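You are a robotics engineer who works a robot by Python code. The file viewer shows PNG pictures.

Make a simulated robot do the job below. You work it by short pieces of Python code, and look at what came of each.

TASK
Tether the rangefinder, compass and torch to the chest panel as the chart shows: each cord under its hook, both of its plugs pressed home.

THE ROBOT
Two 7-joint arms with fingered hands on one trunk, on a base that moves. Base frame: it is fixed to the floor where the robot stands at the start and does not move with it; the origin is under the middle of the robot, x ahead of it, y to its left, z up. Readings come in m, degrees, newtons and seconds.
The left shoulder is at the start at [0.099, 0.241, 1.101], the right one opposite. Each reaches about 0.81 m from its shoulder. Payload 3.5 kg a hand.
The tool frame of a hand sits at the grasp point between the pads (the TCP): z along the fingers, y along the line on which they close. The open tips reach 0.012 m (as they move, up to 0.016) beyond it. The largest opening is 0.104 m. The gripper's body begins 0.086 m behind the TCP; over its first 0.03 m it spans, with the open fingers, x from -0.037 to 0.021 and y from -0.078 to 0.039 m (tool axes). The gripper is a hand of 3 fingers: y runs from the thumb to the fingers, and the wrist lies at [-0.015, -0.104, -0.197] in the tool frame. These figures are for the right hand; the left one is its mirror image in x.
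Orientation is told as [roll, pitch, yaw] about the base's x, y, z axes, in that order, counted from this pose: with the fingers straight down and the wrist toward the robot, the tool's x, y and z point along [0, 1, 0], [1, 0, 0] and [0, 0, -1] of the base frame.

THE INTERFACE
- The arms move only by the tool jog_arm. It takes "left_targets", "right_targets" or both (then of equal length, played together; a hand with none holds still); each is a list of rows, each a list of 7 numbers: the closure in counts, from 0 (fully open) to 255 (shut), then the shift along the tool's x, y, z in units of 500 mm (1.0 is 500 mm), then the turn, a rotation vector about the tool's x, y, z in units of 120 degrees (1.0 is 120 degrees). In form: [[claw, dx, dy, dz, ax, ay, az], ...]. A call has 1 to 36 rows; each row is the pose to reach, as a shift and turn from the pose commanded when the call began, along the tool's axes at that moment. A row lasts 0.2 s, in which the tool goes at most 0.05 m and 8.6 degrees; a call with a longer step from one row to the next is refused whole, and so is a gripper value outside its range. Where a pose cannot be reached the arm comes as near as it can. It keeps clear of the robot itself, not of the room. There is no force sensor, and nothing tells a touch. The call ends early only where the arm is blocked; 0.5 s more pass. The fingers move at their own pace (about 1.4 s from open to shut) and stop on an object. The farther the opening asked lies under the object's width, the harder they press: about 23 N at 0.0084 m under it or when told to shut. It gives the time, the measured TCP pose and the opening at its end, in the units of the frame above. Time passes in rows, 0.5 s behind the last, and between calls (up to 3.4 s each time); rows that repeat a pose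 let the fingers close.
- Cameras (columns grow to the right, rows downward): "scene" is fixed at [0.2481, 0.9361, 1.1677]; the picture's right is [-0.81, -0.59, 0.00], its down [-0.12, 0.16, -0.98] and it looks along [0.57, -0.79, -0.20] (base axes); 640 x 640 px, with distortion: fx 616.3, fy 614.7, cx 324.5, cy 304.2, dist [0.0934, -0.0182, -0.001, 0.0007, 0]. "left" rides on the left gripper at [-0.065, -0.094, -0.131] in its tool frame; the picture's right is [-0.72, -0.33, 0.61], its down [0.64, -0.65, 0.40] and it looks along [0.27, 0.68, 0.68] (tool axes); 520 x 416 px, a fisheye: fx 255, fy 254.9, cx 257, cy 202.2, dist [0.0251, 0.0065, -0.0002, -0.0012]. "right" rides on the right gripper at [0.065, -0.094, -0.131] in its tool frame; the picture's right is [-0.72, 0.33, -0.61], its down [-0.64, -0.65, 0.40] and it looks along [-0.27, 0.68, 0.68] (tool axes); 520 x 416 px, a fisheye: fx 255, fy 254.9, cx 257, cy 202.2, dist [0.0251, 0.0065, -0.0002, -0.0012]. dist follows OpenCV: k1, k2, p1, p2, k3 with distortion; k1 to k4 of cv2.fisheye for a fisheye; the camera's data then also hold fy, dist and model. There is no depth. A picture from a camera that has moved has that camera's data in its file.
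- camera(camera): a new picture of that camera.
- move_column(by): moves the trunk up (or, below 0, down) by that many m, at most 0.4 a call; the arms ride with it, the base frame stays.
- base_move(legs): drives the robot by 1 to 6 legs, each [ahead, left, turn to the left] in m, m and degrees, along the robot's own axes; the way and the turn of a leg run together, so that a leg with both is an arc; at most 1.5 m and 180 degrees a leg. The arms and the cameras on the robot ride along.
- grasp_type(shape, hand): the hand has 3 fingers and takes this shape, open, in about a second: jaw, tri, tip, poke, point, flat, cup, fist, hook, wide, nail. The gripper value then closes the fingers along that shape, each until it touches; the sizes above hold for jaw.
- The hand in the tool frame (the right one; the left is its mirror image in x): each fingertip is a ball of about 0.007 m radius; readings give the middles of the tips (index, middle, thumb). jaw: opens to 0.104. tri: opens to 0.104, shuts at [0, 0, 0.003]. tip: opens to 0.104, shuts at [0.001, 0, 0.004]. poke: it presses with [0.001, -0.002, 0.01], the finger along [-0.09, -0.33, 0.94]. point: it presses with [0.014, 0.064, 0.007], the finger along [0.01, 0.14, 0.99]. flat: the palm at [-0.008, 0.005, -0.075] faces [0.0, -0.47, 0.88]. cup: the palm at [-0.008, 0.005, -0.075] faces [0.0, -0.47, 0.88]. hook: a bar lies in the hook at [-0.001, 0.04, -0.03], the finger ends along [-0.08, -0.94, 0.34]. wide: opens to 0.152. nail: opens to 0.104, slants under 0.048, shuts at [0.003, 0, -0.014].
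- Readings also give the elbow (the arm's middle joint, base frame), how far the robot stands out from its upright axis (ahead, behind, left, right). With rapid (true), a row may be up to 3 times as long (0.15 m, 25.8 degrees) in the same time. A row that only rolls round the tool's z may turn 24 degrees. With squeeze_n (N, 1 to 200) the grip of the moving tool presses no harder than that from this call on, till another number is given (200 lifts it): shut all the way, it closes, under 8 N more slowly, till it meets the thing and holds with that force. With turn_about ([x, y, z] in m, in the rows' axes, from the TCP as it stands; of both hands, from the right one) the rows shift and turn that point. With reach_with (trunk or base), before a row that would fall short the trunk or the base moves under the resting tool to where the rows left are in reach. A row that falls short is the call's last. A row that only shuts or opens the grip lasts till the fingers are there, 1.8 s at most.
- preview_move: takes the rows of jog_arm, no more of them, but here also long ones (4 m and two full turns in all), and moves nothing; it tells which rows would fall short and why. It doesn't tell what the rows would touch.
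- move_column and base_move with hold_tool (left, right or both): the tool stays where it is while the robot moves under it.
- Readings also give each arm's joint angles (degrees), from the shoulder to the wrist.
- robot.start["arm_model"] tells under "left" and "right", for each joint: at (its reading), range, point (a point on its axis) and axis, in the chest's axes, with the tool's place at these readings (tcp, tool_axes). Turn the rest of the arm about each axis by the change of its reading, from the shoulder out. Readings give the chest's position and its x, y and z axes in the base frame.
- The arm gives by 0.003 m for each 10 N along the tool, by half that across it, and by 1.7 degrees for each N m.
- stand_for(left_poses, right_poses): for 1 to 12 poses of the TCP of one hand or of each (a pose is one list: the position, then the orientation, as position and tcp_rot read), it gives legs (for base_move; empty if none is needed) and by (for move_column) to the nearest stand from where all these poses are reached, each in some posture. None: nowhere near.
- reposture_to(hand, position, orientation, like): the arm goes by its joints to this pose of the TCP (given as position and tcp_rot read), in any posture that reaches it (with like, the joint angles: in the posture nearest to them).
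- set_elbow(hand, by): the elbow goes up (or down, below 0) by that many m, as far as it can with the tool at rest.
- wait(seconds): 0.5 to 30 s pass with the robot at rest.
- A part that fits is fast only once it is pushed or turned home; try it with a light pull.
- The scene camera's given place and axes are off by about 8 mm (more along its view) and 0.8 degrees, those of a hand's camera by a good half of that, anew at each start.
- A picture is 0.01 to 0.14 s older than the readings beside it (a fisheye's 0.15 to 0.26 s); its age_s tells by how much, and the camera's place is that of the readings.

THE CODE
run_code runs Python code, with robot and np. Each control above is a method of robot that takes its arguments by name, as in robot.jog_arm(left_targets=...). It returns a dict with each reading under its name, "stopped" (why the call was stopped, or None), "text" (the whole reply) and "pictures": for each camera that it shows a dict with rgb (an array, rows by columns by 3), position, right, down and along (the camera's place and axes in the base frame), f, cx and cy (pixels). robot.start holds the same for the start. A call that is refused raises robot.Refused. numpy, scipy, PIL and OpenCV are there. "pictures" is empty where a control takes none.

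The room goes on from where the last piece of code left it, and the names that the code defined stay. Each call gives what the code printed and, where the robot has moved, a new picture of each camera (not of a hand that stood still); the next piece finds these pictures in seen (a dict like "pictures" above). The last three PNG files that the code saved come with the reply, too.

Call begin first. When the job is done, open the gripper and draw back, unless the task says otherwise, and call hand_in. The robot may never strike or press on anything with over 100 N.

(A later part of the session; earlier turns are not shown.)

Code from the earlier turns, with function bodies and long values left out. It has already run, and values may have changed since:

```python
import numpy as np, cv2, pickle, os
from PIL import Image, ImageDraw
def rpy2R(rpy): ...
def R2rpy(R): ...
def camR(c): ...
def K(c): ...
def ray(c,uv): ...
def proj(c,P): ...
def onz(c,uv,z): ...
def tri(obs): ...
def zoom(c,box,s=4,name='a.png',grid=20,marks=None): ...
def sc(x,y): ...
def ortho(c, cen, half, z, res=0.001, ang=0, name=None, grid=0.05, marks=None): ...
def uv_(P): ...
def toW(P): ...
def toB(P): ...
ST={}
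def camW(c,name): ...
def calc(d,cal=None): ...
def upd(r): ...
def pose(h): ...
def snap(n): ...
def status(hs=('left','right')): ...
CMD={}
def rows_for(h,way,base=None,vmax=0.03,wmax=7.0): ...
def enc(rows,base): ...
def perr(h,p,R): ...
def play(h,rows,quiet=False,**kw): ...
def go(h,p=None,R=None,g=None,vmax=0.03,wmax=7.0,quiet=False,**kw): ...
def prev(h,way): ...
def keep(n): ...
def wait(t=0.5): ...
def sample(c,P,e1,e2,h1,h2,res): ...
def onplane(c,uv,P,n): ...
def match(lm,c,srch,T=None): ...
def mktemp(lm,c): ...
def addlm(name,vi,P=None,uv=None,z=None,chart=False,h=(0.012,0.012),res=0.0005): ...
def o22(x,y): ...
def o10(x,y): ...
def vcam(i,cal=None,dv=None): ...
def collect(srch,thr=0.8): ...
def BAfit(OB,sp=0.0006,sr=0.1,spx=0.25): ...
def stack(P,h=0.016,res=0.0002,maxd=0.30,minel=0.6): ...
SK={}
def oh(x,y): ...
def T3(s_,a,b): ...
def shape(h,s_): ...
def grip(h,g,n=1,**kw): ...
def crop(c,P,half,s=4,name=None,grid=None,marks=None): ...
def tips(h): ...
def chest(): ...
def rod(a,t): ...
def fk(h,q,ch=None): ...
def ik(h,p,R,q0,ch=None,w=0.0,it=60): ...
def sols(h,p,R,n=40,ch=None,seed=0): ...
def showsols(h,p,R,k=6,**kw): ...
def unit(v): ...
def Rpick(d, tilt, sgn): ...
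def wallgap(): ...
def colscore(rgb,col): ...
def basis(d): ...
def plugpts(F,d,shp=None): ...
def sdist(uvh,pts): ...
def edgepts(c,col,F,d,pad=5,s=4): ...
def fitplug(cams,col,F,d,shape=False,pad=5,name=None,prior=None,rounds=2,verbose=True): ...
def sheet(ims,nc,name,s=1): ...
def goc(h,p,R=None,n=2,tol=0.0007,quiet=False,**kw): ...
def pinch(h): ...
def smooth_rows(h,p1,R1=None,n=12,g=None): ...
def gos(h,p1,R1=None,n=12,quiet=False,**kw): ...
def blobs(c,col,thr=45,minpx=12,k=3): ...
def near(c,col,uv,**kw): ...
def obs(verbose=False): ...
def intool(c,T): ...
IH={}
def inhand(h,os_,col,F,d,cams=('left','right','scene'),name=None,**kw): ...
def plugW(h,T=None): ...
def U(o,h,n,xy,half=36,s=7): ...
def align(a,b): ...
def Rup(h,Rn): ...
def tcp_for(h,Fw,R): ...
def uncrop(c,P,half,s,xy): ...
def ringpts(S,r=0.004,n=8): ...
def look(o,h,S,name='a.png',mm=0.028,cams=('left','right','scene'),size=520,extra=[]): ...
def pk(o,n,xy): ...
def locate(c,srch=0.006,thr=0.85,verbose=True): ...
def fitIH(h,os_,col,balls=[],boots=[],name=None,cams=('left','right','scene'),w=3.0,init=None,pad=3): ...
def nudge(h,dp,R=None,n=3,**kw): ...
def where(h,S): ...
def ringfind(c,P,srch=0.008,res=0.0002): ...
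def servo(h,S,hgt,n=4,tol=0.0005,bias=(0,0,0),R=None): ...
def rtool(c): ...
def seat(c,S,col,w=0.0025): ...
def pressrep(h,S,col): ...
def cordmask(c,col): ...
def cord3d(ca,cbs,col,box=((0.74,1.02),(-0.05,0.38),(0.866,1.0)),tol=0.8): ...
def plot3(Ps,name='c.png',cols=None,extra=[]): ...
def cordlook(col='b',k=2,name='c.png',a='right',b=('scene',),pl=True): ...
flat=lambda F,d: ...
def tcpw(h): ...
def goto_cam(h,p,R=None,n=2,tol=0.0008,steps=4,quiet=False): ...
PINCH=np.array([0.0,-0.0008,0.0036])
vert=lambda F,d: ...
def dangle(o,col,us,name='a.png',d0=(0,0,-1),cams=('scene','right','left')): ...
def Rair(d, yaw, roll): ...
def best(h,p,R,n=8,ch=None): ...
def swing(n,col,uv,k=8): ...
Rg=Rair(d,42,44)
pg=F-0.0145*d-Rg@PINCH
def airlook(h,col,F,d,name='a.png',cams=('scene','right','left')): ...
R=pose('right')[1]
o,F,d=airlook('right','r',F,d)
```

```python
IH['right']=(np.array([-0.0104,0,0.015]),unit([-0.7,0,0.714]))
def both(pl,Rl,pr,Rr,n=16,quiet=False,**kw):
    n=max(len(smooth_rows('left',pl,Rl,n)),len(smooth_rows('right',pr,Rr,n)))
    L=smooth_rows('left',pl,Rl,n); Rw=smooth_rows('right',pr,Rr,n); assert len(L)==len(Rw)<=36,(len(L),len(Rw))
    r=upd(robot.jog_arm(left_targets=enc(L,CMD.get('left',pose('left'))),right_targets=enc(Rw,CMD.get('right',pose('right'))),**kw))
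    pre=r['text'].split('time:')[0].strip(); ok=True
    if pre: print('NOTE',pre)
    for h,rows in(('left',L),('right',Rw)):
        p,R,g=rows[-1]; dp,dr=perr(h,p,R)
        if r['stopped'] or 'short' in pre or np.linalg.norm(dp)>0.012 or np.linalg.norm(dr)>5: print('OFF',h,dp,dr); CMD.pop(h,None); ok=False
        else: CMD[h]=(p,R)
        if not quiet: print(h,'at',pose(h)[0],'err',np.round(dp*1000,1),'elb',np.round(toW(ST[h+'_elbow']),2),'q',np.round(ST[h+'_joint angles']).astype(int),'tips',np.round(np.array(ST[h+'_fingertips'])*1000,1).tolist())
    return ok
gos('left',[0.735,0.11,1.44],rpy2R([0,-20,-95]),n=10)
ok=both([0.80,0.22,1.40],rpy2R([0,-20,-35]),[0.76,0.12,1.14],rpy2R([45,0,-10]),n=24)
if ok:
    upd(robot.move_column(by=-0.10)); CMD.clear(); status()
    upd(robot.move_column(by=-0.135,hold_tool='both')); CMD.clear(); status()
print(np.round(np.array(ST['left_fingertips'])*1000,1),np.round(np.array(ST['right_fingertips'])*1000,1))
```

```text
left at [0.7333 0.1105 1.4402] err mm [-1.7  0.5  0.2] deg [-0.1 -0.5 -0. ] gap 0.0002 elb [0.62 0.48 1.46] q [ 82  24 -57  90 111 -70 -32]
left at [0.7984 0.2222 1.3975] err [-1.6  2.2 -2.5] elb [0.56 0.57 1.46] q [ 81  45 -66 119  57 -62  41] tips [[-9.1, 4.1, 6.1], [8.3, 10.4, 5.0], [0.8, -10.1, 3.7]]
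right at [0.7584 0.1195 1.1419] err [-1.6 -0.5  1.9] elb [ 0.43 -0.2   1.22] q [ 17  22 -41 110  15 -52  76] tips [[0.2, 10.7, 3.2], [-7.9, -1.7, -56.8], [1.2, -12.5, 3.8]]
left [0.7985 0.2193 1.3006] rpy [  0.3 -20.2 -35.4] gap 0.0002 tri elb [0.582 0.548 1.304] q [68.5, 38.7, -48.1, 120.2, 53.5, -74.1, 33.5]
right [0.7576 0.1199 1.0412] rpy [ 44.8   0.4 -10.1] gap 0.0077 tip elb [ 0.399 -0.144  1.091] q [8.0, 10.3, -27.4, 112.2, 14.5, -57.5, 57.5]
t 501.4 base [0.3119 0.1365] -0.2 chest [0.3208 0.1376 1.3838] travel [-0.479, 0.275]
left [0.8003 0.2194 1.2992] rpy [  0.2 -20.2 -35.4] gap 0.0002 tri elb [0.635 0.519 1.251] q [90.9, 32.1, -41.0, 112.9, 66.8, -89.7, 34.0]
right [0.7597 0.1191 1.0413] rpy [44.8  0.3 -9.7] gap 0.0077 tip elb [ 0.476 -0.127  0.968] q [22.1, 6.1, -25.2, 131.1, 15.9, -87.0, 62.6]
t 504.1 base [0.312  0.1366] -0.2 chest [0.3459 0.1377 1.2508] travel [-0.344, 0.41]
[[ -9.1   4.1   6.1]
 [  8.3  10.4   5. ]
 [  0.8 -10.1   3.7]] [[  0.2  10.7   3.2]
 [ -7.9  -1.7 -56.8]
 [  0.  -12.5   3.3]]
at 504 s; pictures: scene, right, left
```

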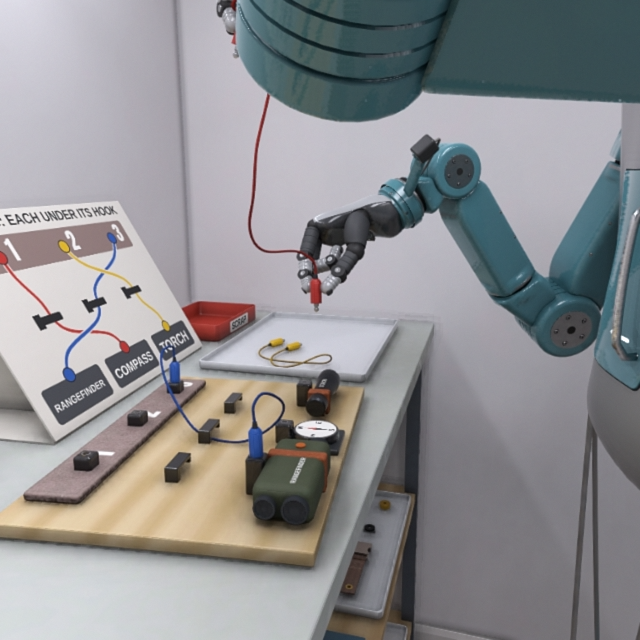

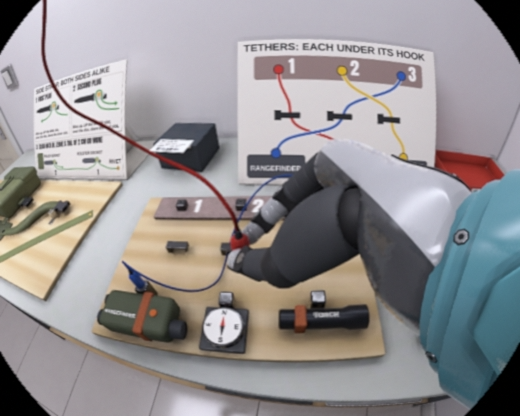

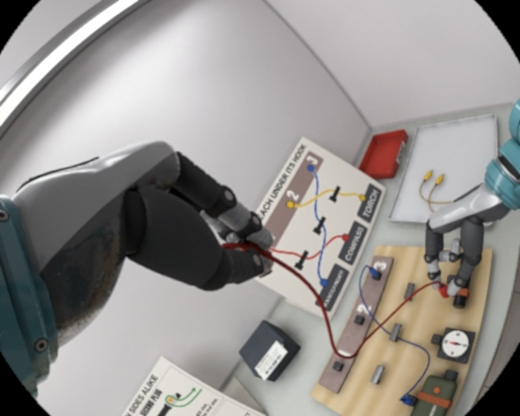

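```python
upd(robot.set_elbow(hand='right',by=0.12)); CMD.clear()
S=SK['sC']; R=Rup('right',rpy2R([45,0,-18]))
ok=both([0.86,0.25,1.24],rpy2R([0,-10,-20]),tcp_for('right',S+[0,0,0.075],R),R,n=14)
ok=both([0.87,0.26,1.205],rpy2R([0,-10,-20]),tcp_for('right',S+[0,0,0.028],R),R,n=10)
wait(1); o=obs(True); look(o,'right',S); status()
```

```text
left at [0.8601 0.2485 1.2396] err [ 0.1 -1.5 -0.4] elb [0.64 0.51 1.24] q [ 90  30 -49 101  58 -94  38] tips [[-9.1, 4.1, 6.1], [8.3, 10.4, 5.0], [0.8, -10.1, 3.7]]
right at [0.7825 0.1664 0.9838] err [-1.2  1.3 -0.4] elb [ 0.57 -0.2   1.05] q [ 49  25 -68 119   8 -74 113] tips [[1.3, 10.7, 5.3], [-8.1, -1.3, -55.7], [0.8, -12.5, 4.0]]
left at [0.8698 0.2597 1.2047] err [-0.2 -0.3 -0.3] elb [0.63 0.52 1.22] q [ 85  32 -50 103  56 -90  37] tips [[-9.1, 4.1, 6.1], [8.3, 10.4, 5.0], [0.8, -10.1, 3.7]]
right at [0.7836 0.1651 0.9367] err [-0.1  0.  -0.5] elb [ 0.55 -0.21  1.03] q [ 45  25 -71 114   2 -67 115] tips [[1.3, 10.7, 5.3], [-8.1, -1.3, -55.7], [1.1, -11.3, 4.0]]
locate left 15 shift mm [ 1.1 -0.5 -0.8] deg [ 0.03 -0.06 -0.08] rms 0.35
locate right 16 shift mm [1.1 0.3 1.4] deg [0.04 0.03 0.09] rms 0.38
left [0.8697 0.2597 1.2047] rpy [ -0.1 -10.  -19.8] gap 0.0002 tri elb [0.633 0.518 1.218] q [85.3, 32.1, -49.6, 102.9, 56.0, -90.0, 36.8]
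right [0.7835 0.1651 0.9369] rpy [ 44.5   0.2 -18. ] gap 0.0033 tip elb [ 0.552 -0.207  1.032] q [44.7, 25.0, -70.6, 113.9, 2.1, -66.7, 114.8]
t 512.3 base [0.3119 0.1365] -0.2 chest [0.3459 0.1374 1.2495] travel [-0.344, 0.41]
at 512 s; pictures: scene, right, left, a.png
```

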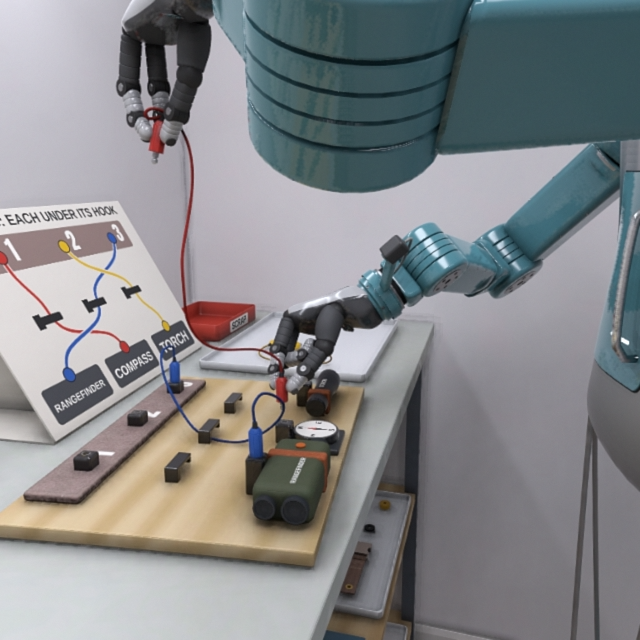

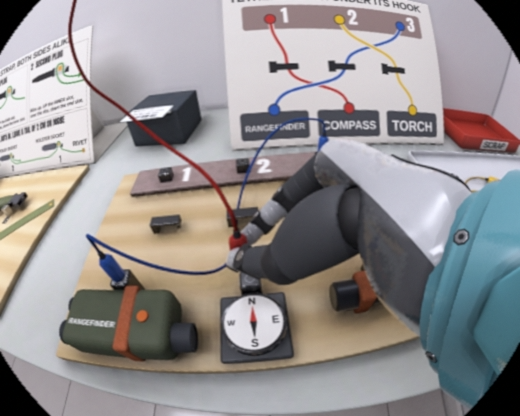

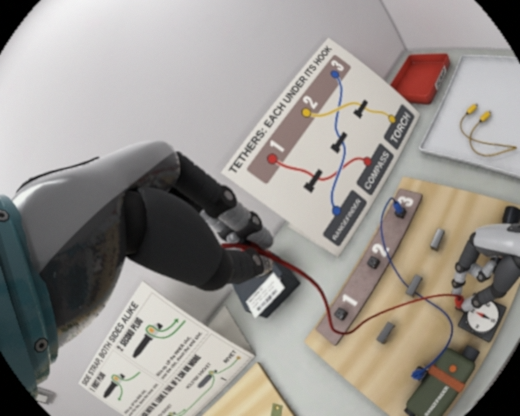

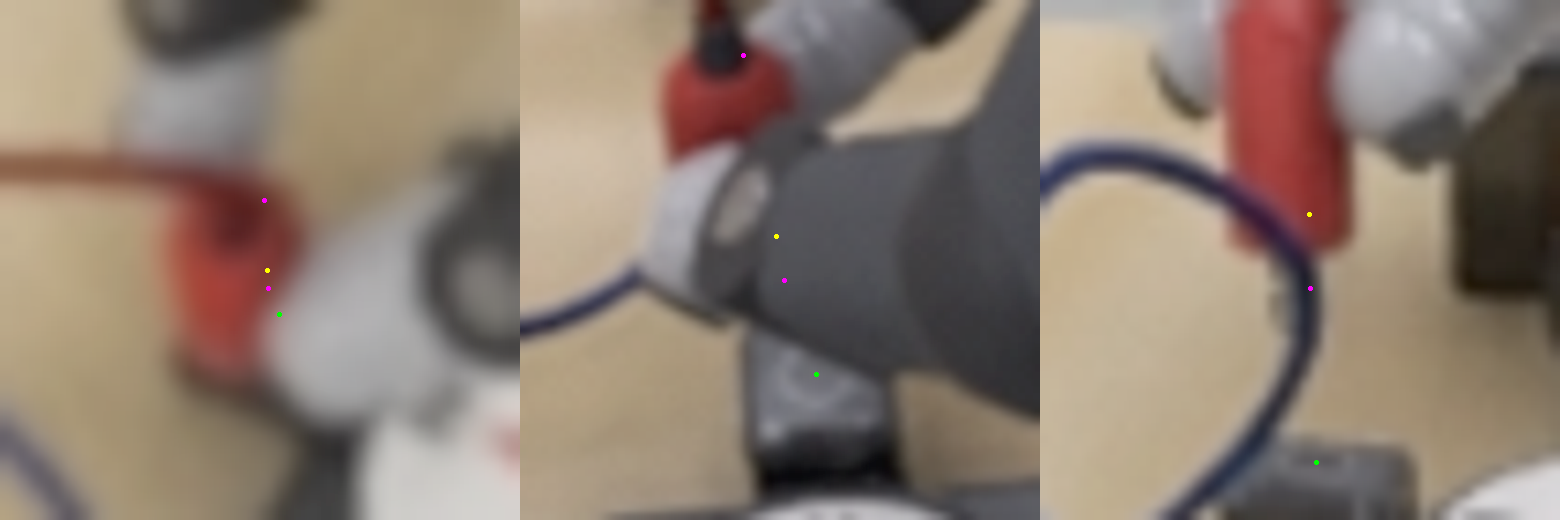

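```python
o1=o
fitIH('right',[o1],'r',boots=[(o1,pk(o1,'right',(718,45))),(o1,pk(o1,'left',(235,222)))],init=(np.array([-0.009,0.001,0.019]),unit([-0.7,0,0.714])),name='b.png',pad=4)
wait(2); o=obs(); look(o,'right',S); print(o['tipsright']*1000, ST['right_finger_gap'])
print((plugW('right',o['Tright'])[0]-S)*1000,plugW('right',o['Tright'])[1])
```

```text
plug r F [-0.0085  0.0002  0.0184] d [-0.678 -0.038  0.734] mid [0.     0.0006 0.0093] n 3 med [0.49 1.05 0.46] 
pick res [ 0.2  0.1 -0.2 -0.2  0. ]
[[  1.3  10.7   5.3]
 [ -8.1  -1.3 -55.7]
 [ -0.4 -11.    4. ]] 0.0033
[ 1.3511  5.1967 27.0353] [-0.0288  0.042  -0.9987]
at 514 s; pictures: scene, b.png, a.png
```

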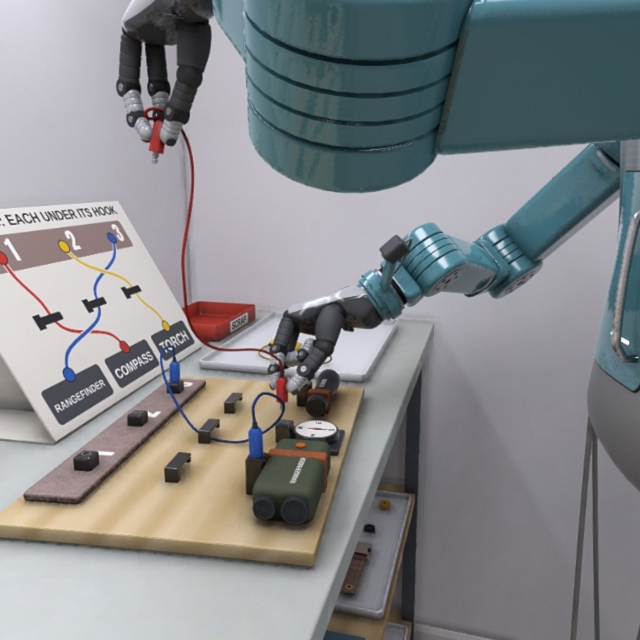

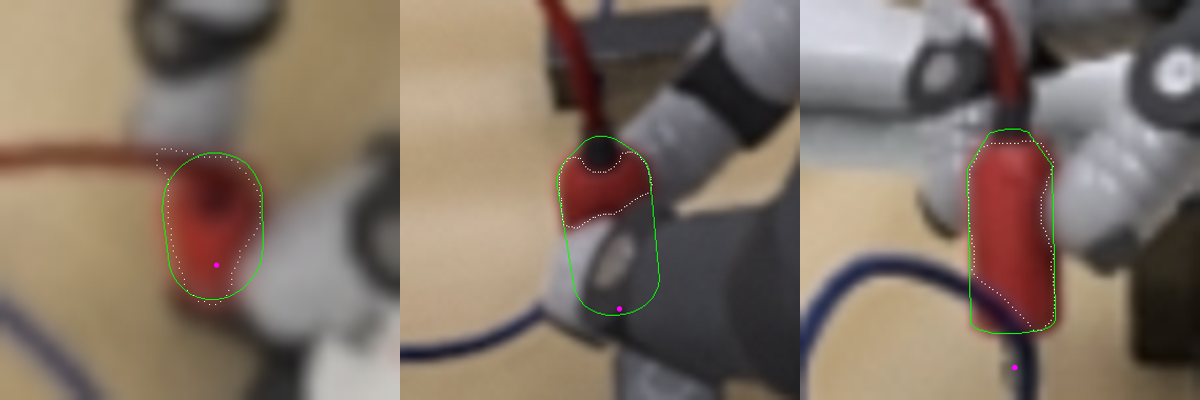

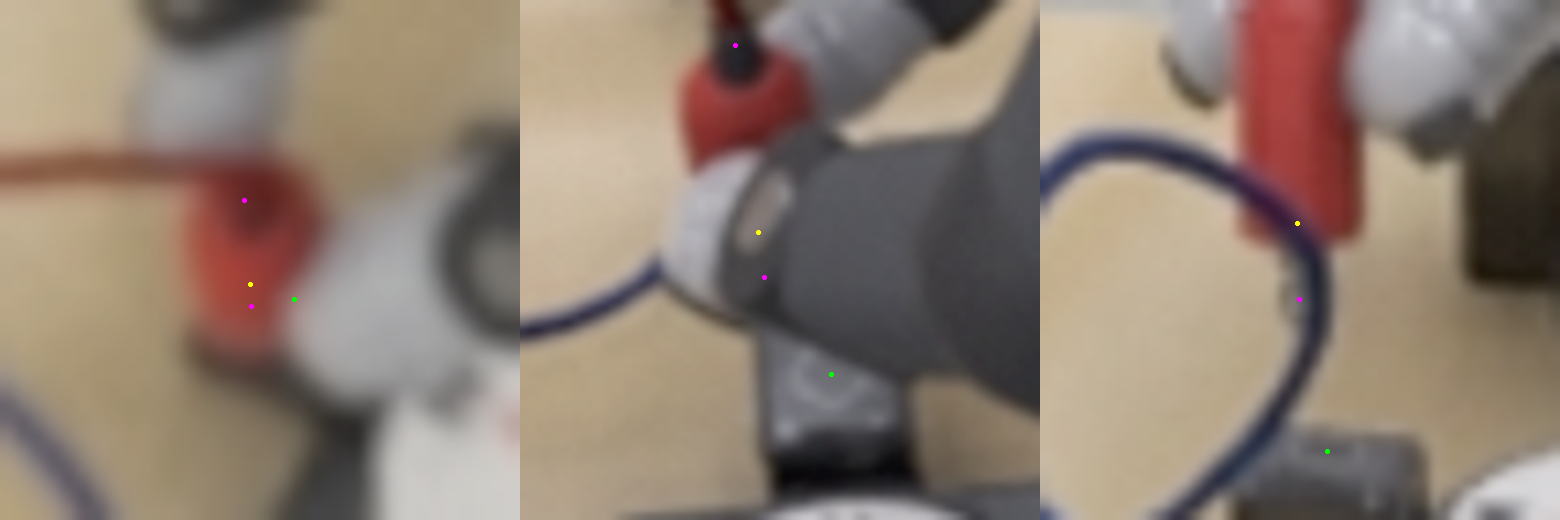

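```python
Ra=Rup('right',rpy2R([45,0,-18])); Rb=Rup('right',rpy2R([45,0,30]))
gos('right',tcp_for('right',S+[0,0,0.055],Ra),Ra,n=5); oa=obs(); ia=look(oa,'right',S+[0,0,0.035],None)
gos('right',tcp_for('right',S+[0,0,0.055],Rb),Rb,n=14); ob=obs(); ib=look(ob,'right',S+[0,0,0.035],None)
gos('right',tcp_for('right',S+[0,0,0.055],Ra),Ra,n=14); oc=obs(); ic=look(oc,'right',S+[0,0,0.035],None)
sheet(ia+ib+ic,3,'a.png')
for o in(oa,ob,oc): print(np.round(o['tipsright']*1000,1).tolist(),np.round(o['tipsleft']*1000,1).tolist())
```

```text
right at [0.7793 0.164  0.965 ] err mm [-2.5  1.7 -0.5] deg [ 0.  -0.2  0.1] gap 0.0033 elb [ 0.56 -0.21  1.04] q [ 48  25 -71 118   3 -73 113]
right at [0.7884 0.163  0.9652] err mm [ 1.4  0.9 -0.3] deg [0.1 0.  0.2] gap 0.0045 elb [ 0.62 -0.24  1.16] q [ 76  33 -93  94  91 -24  34]
right at [0.7809 0.1626 0.9659] err mm [-0.9  0.3  0.4] deg [-0.  -0.1 -0. ] gap 0.0053 elb [ 0.57 -0.21  1.05] q [ 50  26 -74 118   4 -73 116]
[[1.3, 10.7, 5.3], [-8.1, -1.3, -55.7], [1.3, -12.0, 4.0]] [[-9.1, 4.1, 6.1], [8.3, 10.4, 5.0], [0.8, -10.1, 3.7]]
[[1.3, 10.7, 5.3], [-8.1, -1.3, -55.7], [0.8, -11.3, 3.0]] [[-9.1, 4.1, 6.1], [8.3, 10.4, 5.0], [0.8, -10.1, 3.7]]
[[1.3, 10.7, 5.3], [-8.1, -1.3, -55.7], [0.4, -11.1, 2.7]] [[-9.1, 4.1, 6.1], [8.3, 10.4, 5.0], [0.8, -10.1, 3.7]]
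at 522 s; pictures: scene, right, a.png
```

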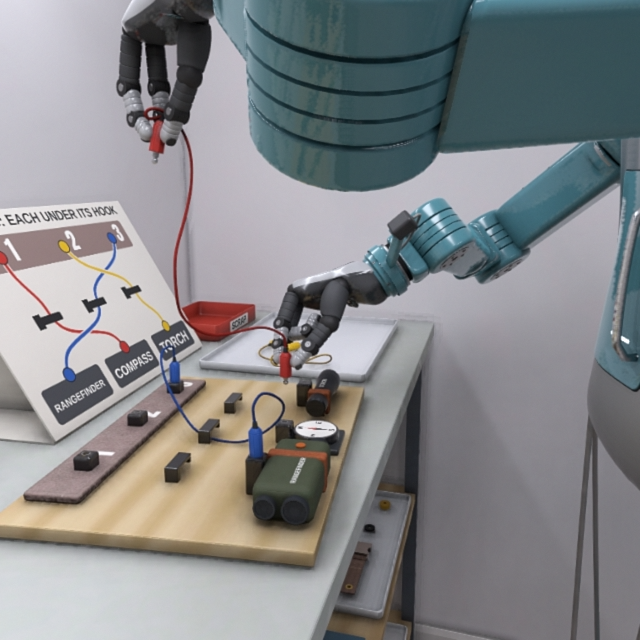

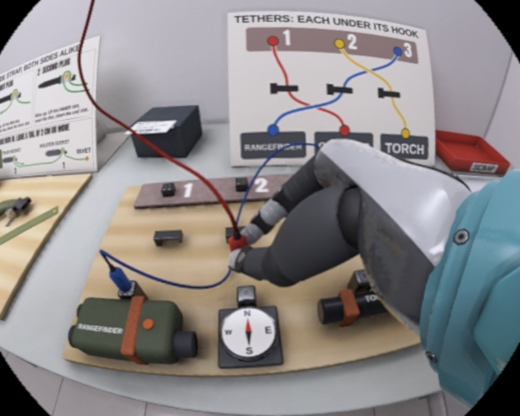

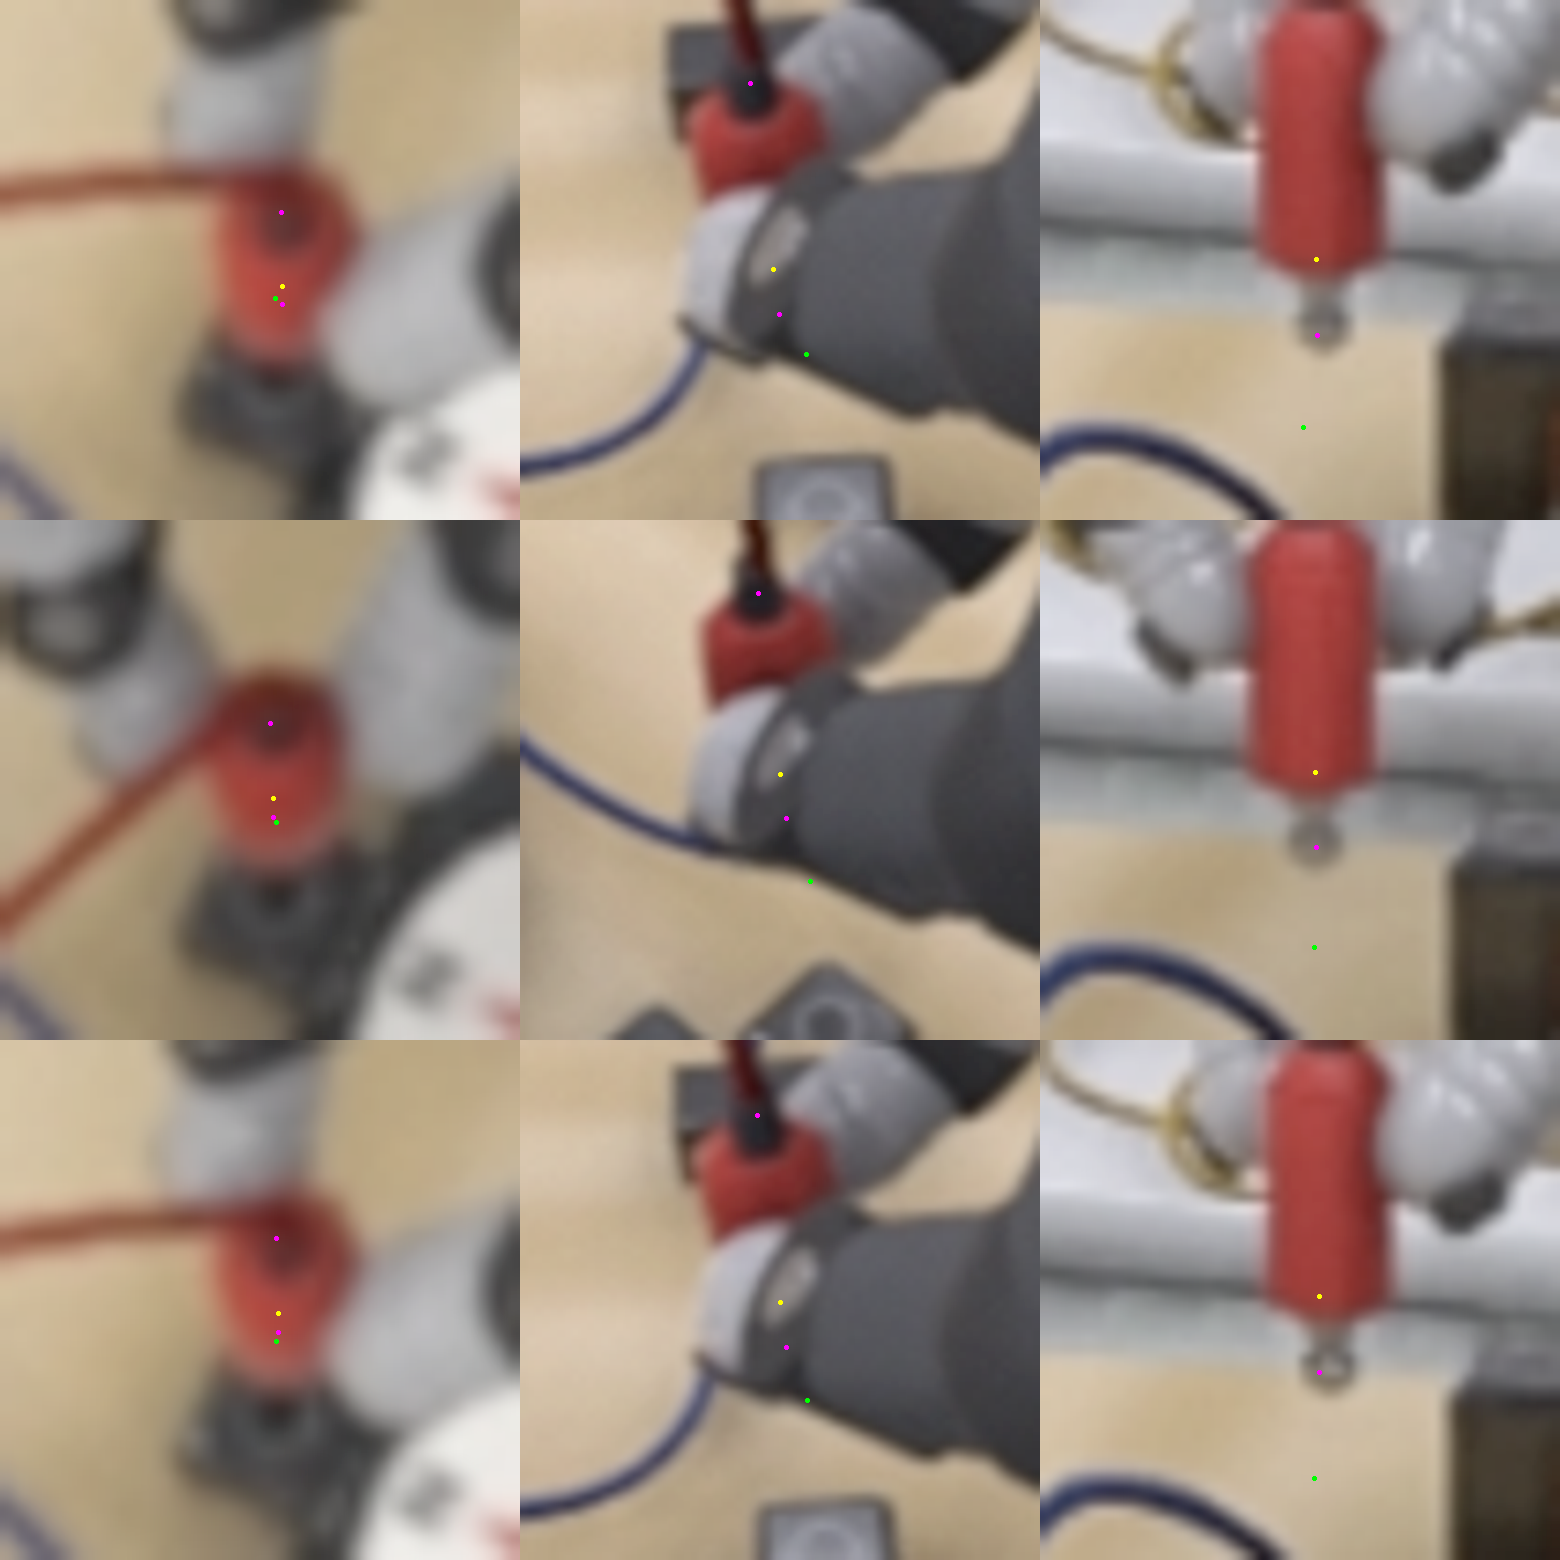

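```python
fitIH('right',[oa,ob,oc],'r',balls=[(oa,pk(oa,'scene',(1323,326))),(ob,pk(ob,'scene',(1314,842))),(oc,pk(oc,'scene',(1329,1365)))],
      boots=[(oa,pk(oa,'right',(751,92))),(oc,pk(oc,'right',(760,1128)))],name=None)
R=Rup('right',rpy2R([45,0,-18])); print(R2rpy(R))
gos('right',tcp_for('right',S+[0,0,0.022],R),R,n=6)
servo('right',S,0.005)
o=obs(); look(o,'right',S); print(o['tipsright']*1000)
```

```text
plug r F [-0.0093  0.0003  0.0178] d [-0.705 -0.028  0.709] mid [-0.0005  0.0006  0.0089] n 9 med [0.51 1.16 0.31 0.39 0.82 0.19 0.43 1.34 0.39] 
pick res [ 0.1  0.5 -0.2  0.2 -0.3  0.4 -0.1 -0.6 -0.3 -0.8  0. ]
[ 44.8179  -1.6013 -17.9975]
right at [0.7818 0.1628 0.932 ] err mm [-0.3  0.2 -0.3] deg [-0.1 -0.3 -0. ] gap 0.0054 elb [ 0.56 -0.21  1.04] q [ 47  27 -76 114  -1 -66 120]
ball-S mm [ 0.   1.3 14.1] F-S [ 0.   1.3 22.3] d [ 0.005 -0.002 -1.   ] lm 16 read [-0.2  0.2 21.7] gap 0.0054
ball-S mm [-0.5  0.3  4.5] F-S [-0.5  0.3 12.7] d [ 0.004 -0.002 -1.   ] lm 16 read [-2.   0.6 13. ] gap 0.0058
ball-S mm [-0.7  0.1  5.5] F-S [-0.8  0.2 13.7] d [ 0.004 -0.002 -1.   ] lm 16 read [-2.1 -0.8 13.3] gap 0.0056
ball-S mm [-0.3  0.1  5.4] F-S [-0.3  0.2 13.6] d [ 0.004 -0.002 -1.   ] lm 16 read [-0.9 -0.1 13. ] gap 0.0039
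[[  1.3  10.7   5.3]
 [ -8.1  -1.3 -55.7]
 [ -0.1 -11.1   3.9]]
at 527 s; pictures: scene, right, a.png
```

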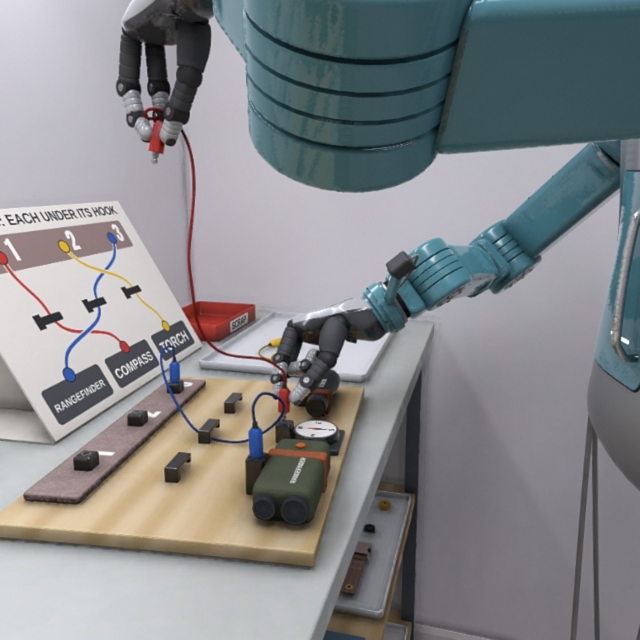

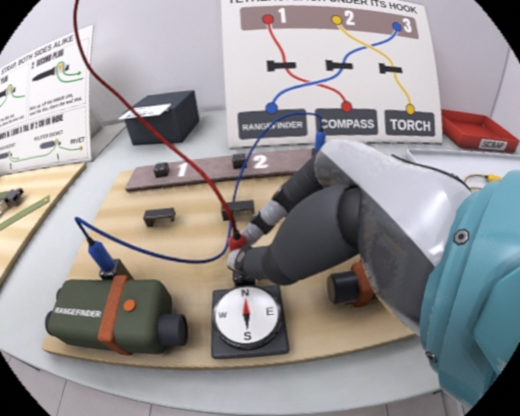

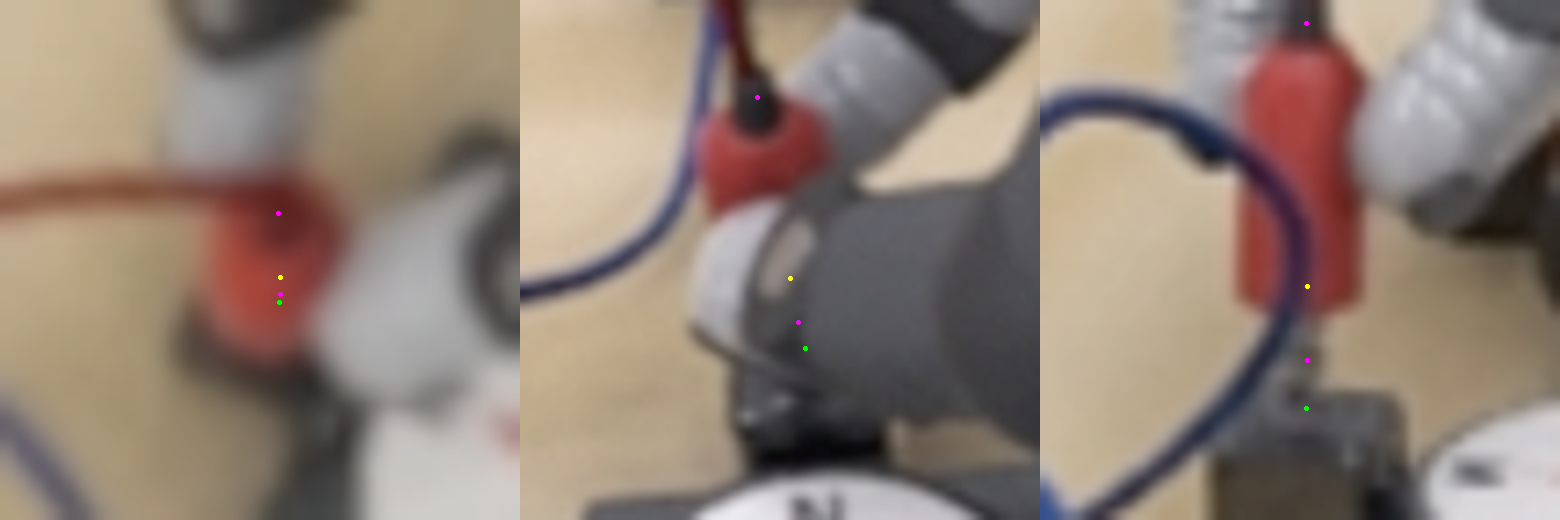

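```python
def pcrop(cs,S,half=24,s=8): return crop(cs,S+[0,0,0.014],half,s,marks=[S,S+[0,0,0.027]])
ims=[]
nudge('right',[-0.0005,-0.0003,-0.003],n=2); ims.append(pcrop(pressrep('right',S,'r'),S))
for i in range(4):
    nudge('right',[0,0,-0.0025],n=2); ims.append(pcrop(pressrep('right',S,'r'),S))
o=obs(); look(o,'right',S,'b.png'); sheet(ims,5,'a.png')
```

```text
[ 0.9 -0.8  9.2] cmd [ 0.4 -1.9  9.9] [[1.7, 5.8, 3.1], [-9.5, -3.3, -55.0], [0.6, -5.2, 1.6]] [16.0, 16.0]
[ 0.9 -0.6  7.3] cmd [ 0.4 -1.9  7.4] [[3.0, 3.2, 4.3], [-9.1, -3.1, -56.3], [0.1, -5.8, 2.6]] [16.0, 16.0]
[ 0.9 -0.6  5.6] cmd [ 0.4 -1.9  4.9] [[1.4, 4.8, 3.9], [-9.2, -3.3, -58.4], [-1.2, -3.4, 3.2]] [16.0, 16.0]
[0.5 0.4 3.7] cmd [ 0.4 -1.9  2.4] [[1.3, 4.4, 3.8], [-9.2, -3.3, -58.4], [-1.7, -5.2, 3.0]] [14.0, 16.0]
[ 0.4 -0.2  0.5] cmd [ 0.4 -1.9 -0.1] [[1.7, 3.4, 4.0], [-9.2, -3.3, -58.4], [-1.7, -5.2, 3.0]] [11.4, 18.4]
at 533 s; pictures: scene, right, b.png, a.png
```

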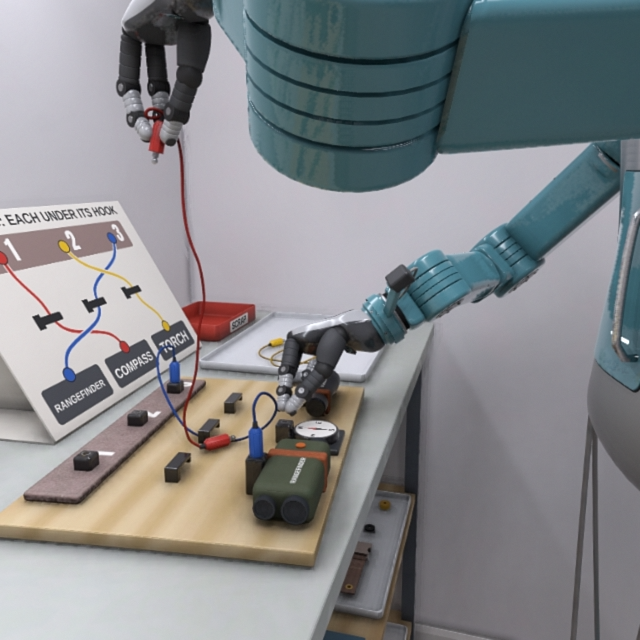

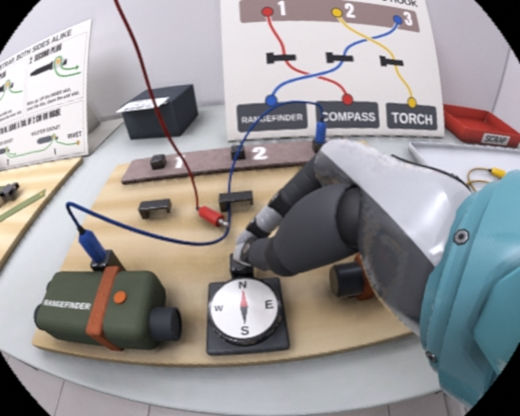

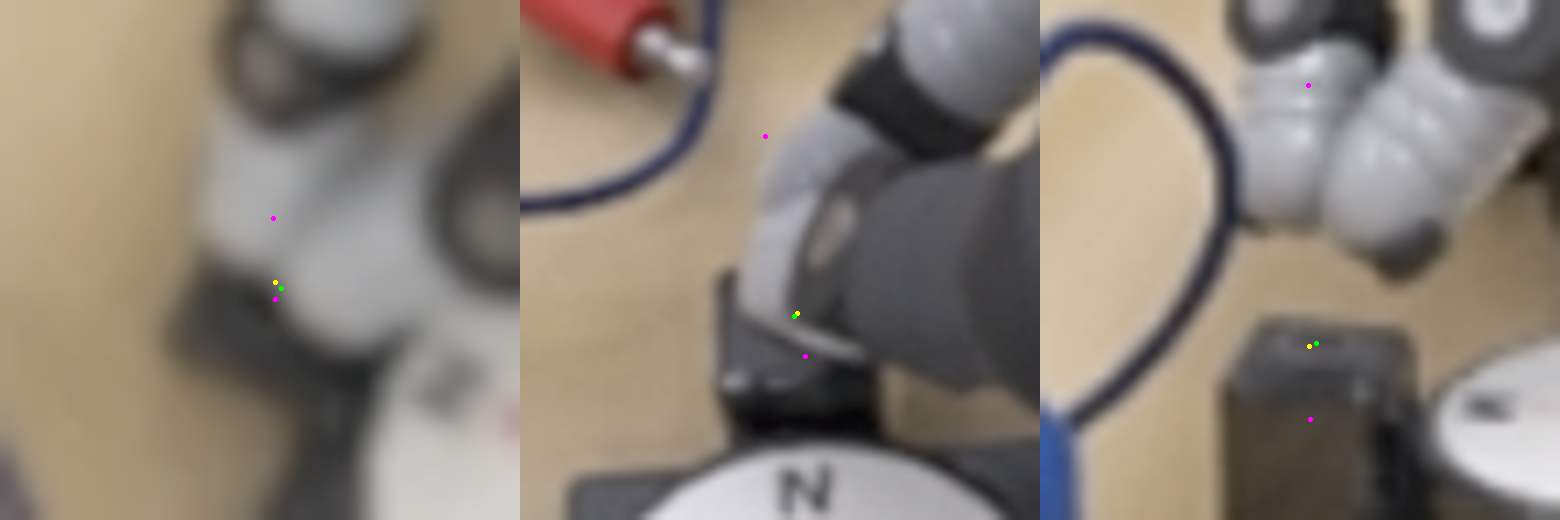

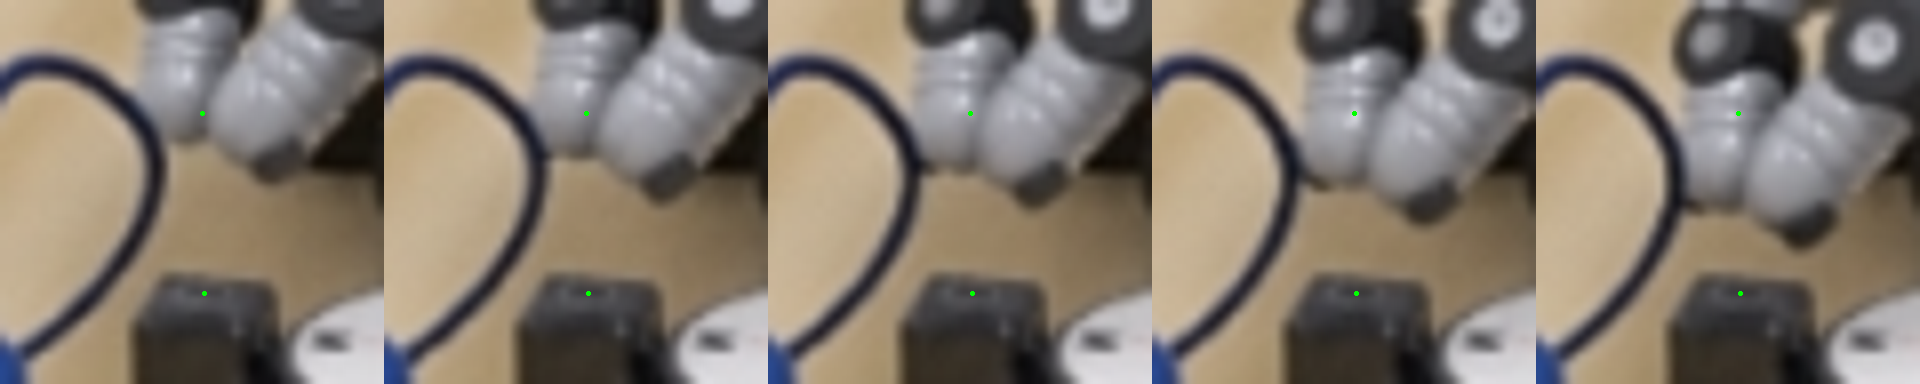

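```python
nudge('right',[0,-0.02,0.06],n=8)
o=obs()
ims=[crop(o[n],np.array([0.84,0.21,0.89]),h_,6).resize((640,640),Image.BICUBIC) for n,h_ in(('scene',70),('right',80),('left',60))]
sheet(ims,3,'a.png')
print(seat(o['scene'],SK['s3'],'b'),seat(o['scene'],SK['sR'],'b'))
```

```text
(np.float64(-1.4), np.float64(27.8)) (np.float64(-2.6), np.float64(27.2))
at 536 s; pictures: scene, right, a.png
```

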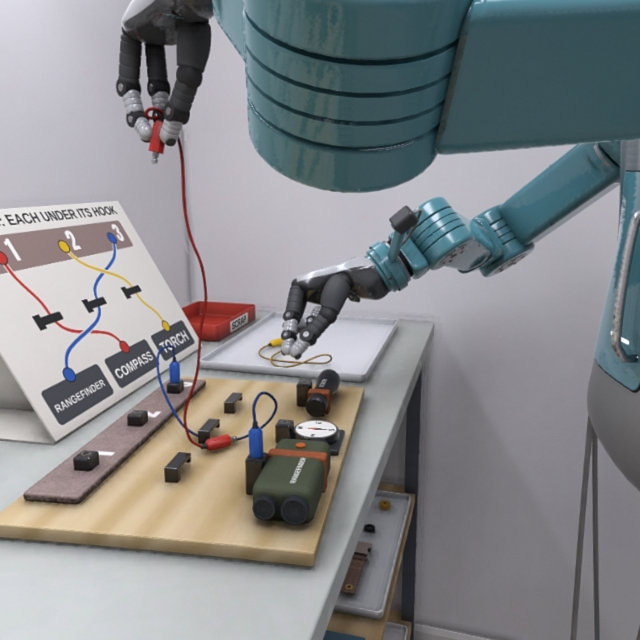

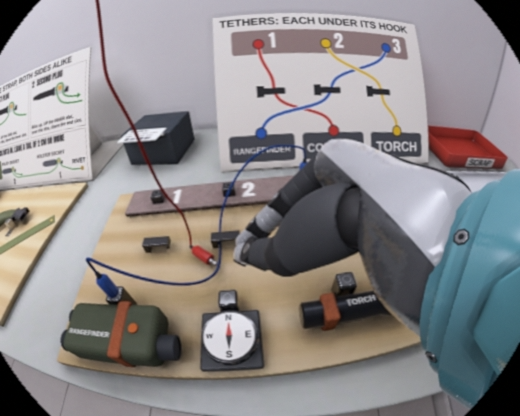

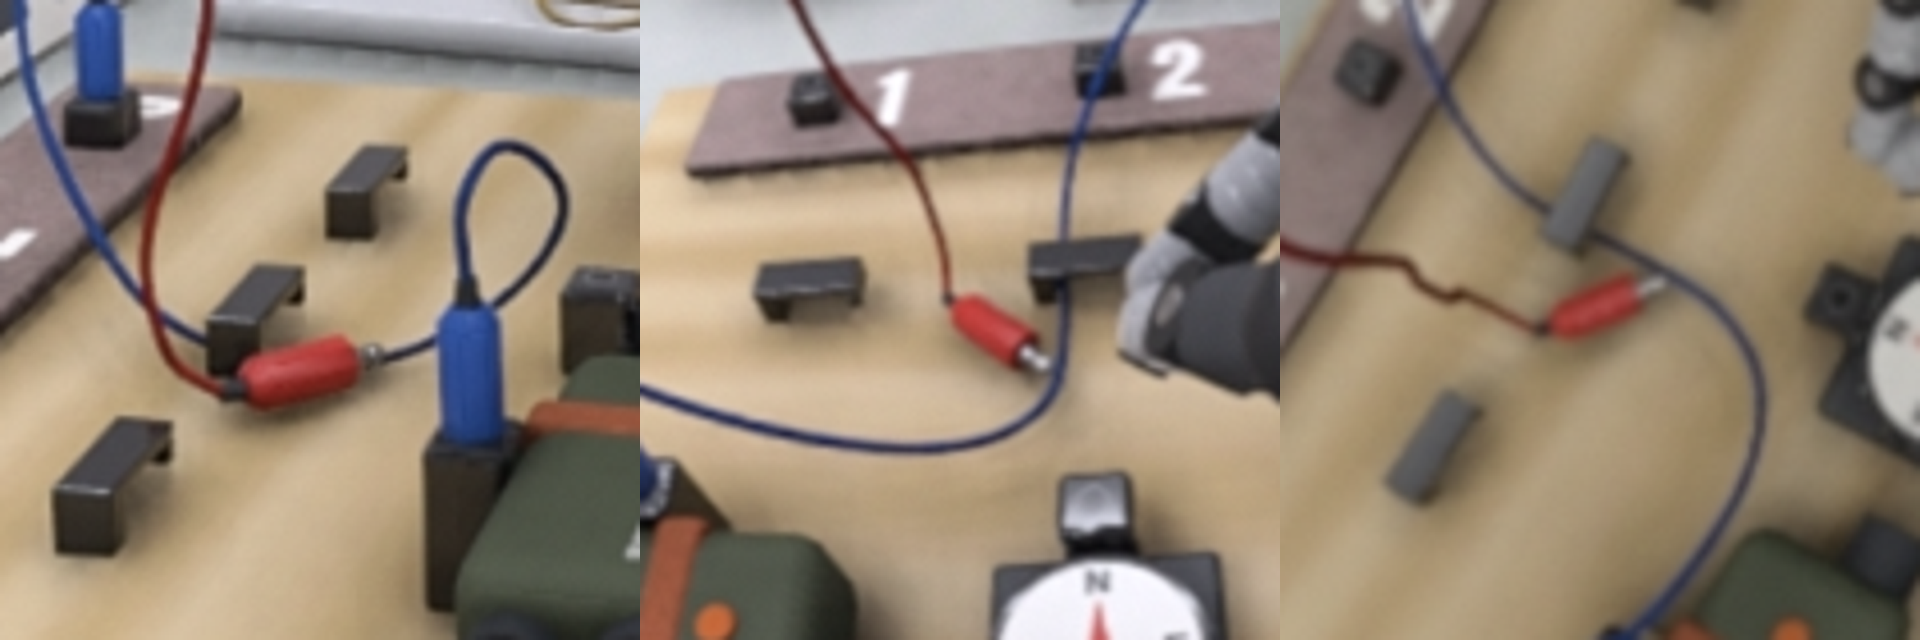

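```python
gos('right',[0.74,0.0,1.02],rpy2R([40,-5,10]),n=12)
shape('right','tri')
gos('left',[0.875,0.255,1.30],n=16)
c=snap('scene'); c1=crop(c,np.array([0.86,0.22,0.93]),90,4)
upd(robot.move_column(by=0.12)); CMD.clear()
c=snap('scene'); c2=crop(c,np.array([0.86,0.22,1.0]),90,4)
sheet([c1,c2],2,'a.png'); status()
```

```text
right at [0.7394 0.0024 1.0198] err mm [-0.6  2.4 -0.2] deg [-0.1  0.2 -0. ] gap 0.0 elb [ 0.48 -0.38  1.19] q [ 68  70 -80 128  54 -29  73]
left at [0.8744 0.254  1.2993] err mm [-0.6 -1.  -0.7] deg [-0.1  0.   0.1] gap 0.0002 elb [0.65 0.49 1.28] q [ 98  25 -47  90  61 -97  32]
left [0.8748 0.2538 1.4199] rpy [ -0.1 -10.  -19.8] gap 0.0002 tri elb [0.634 0.455 1.38 ] q [89.9, 18.3, -37.2, 83.9, 50.8, -100.5, 24.1]
right [0.7404 0.0016 1.139 ] rpy [39.9 -5.2 10. ] gap 0.0984 tri elb [ 0.459 -0.362  1.264] q [44.1, 62.9, -54.4, 123.5, 61.6, -37.7, 58.7]
t 545.7 base [0.312  0.1366] -0.2 chest [0.3238 0.1372 1.37  ] travel [-0.464, 0.29]
at 546 s; pictures: scene, right, left, a.png
```

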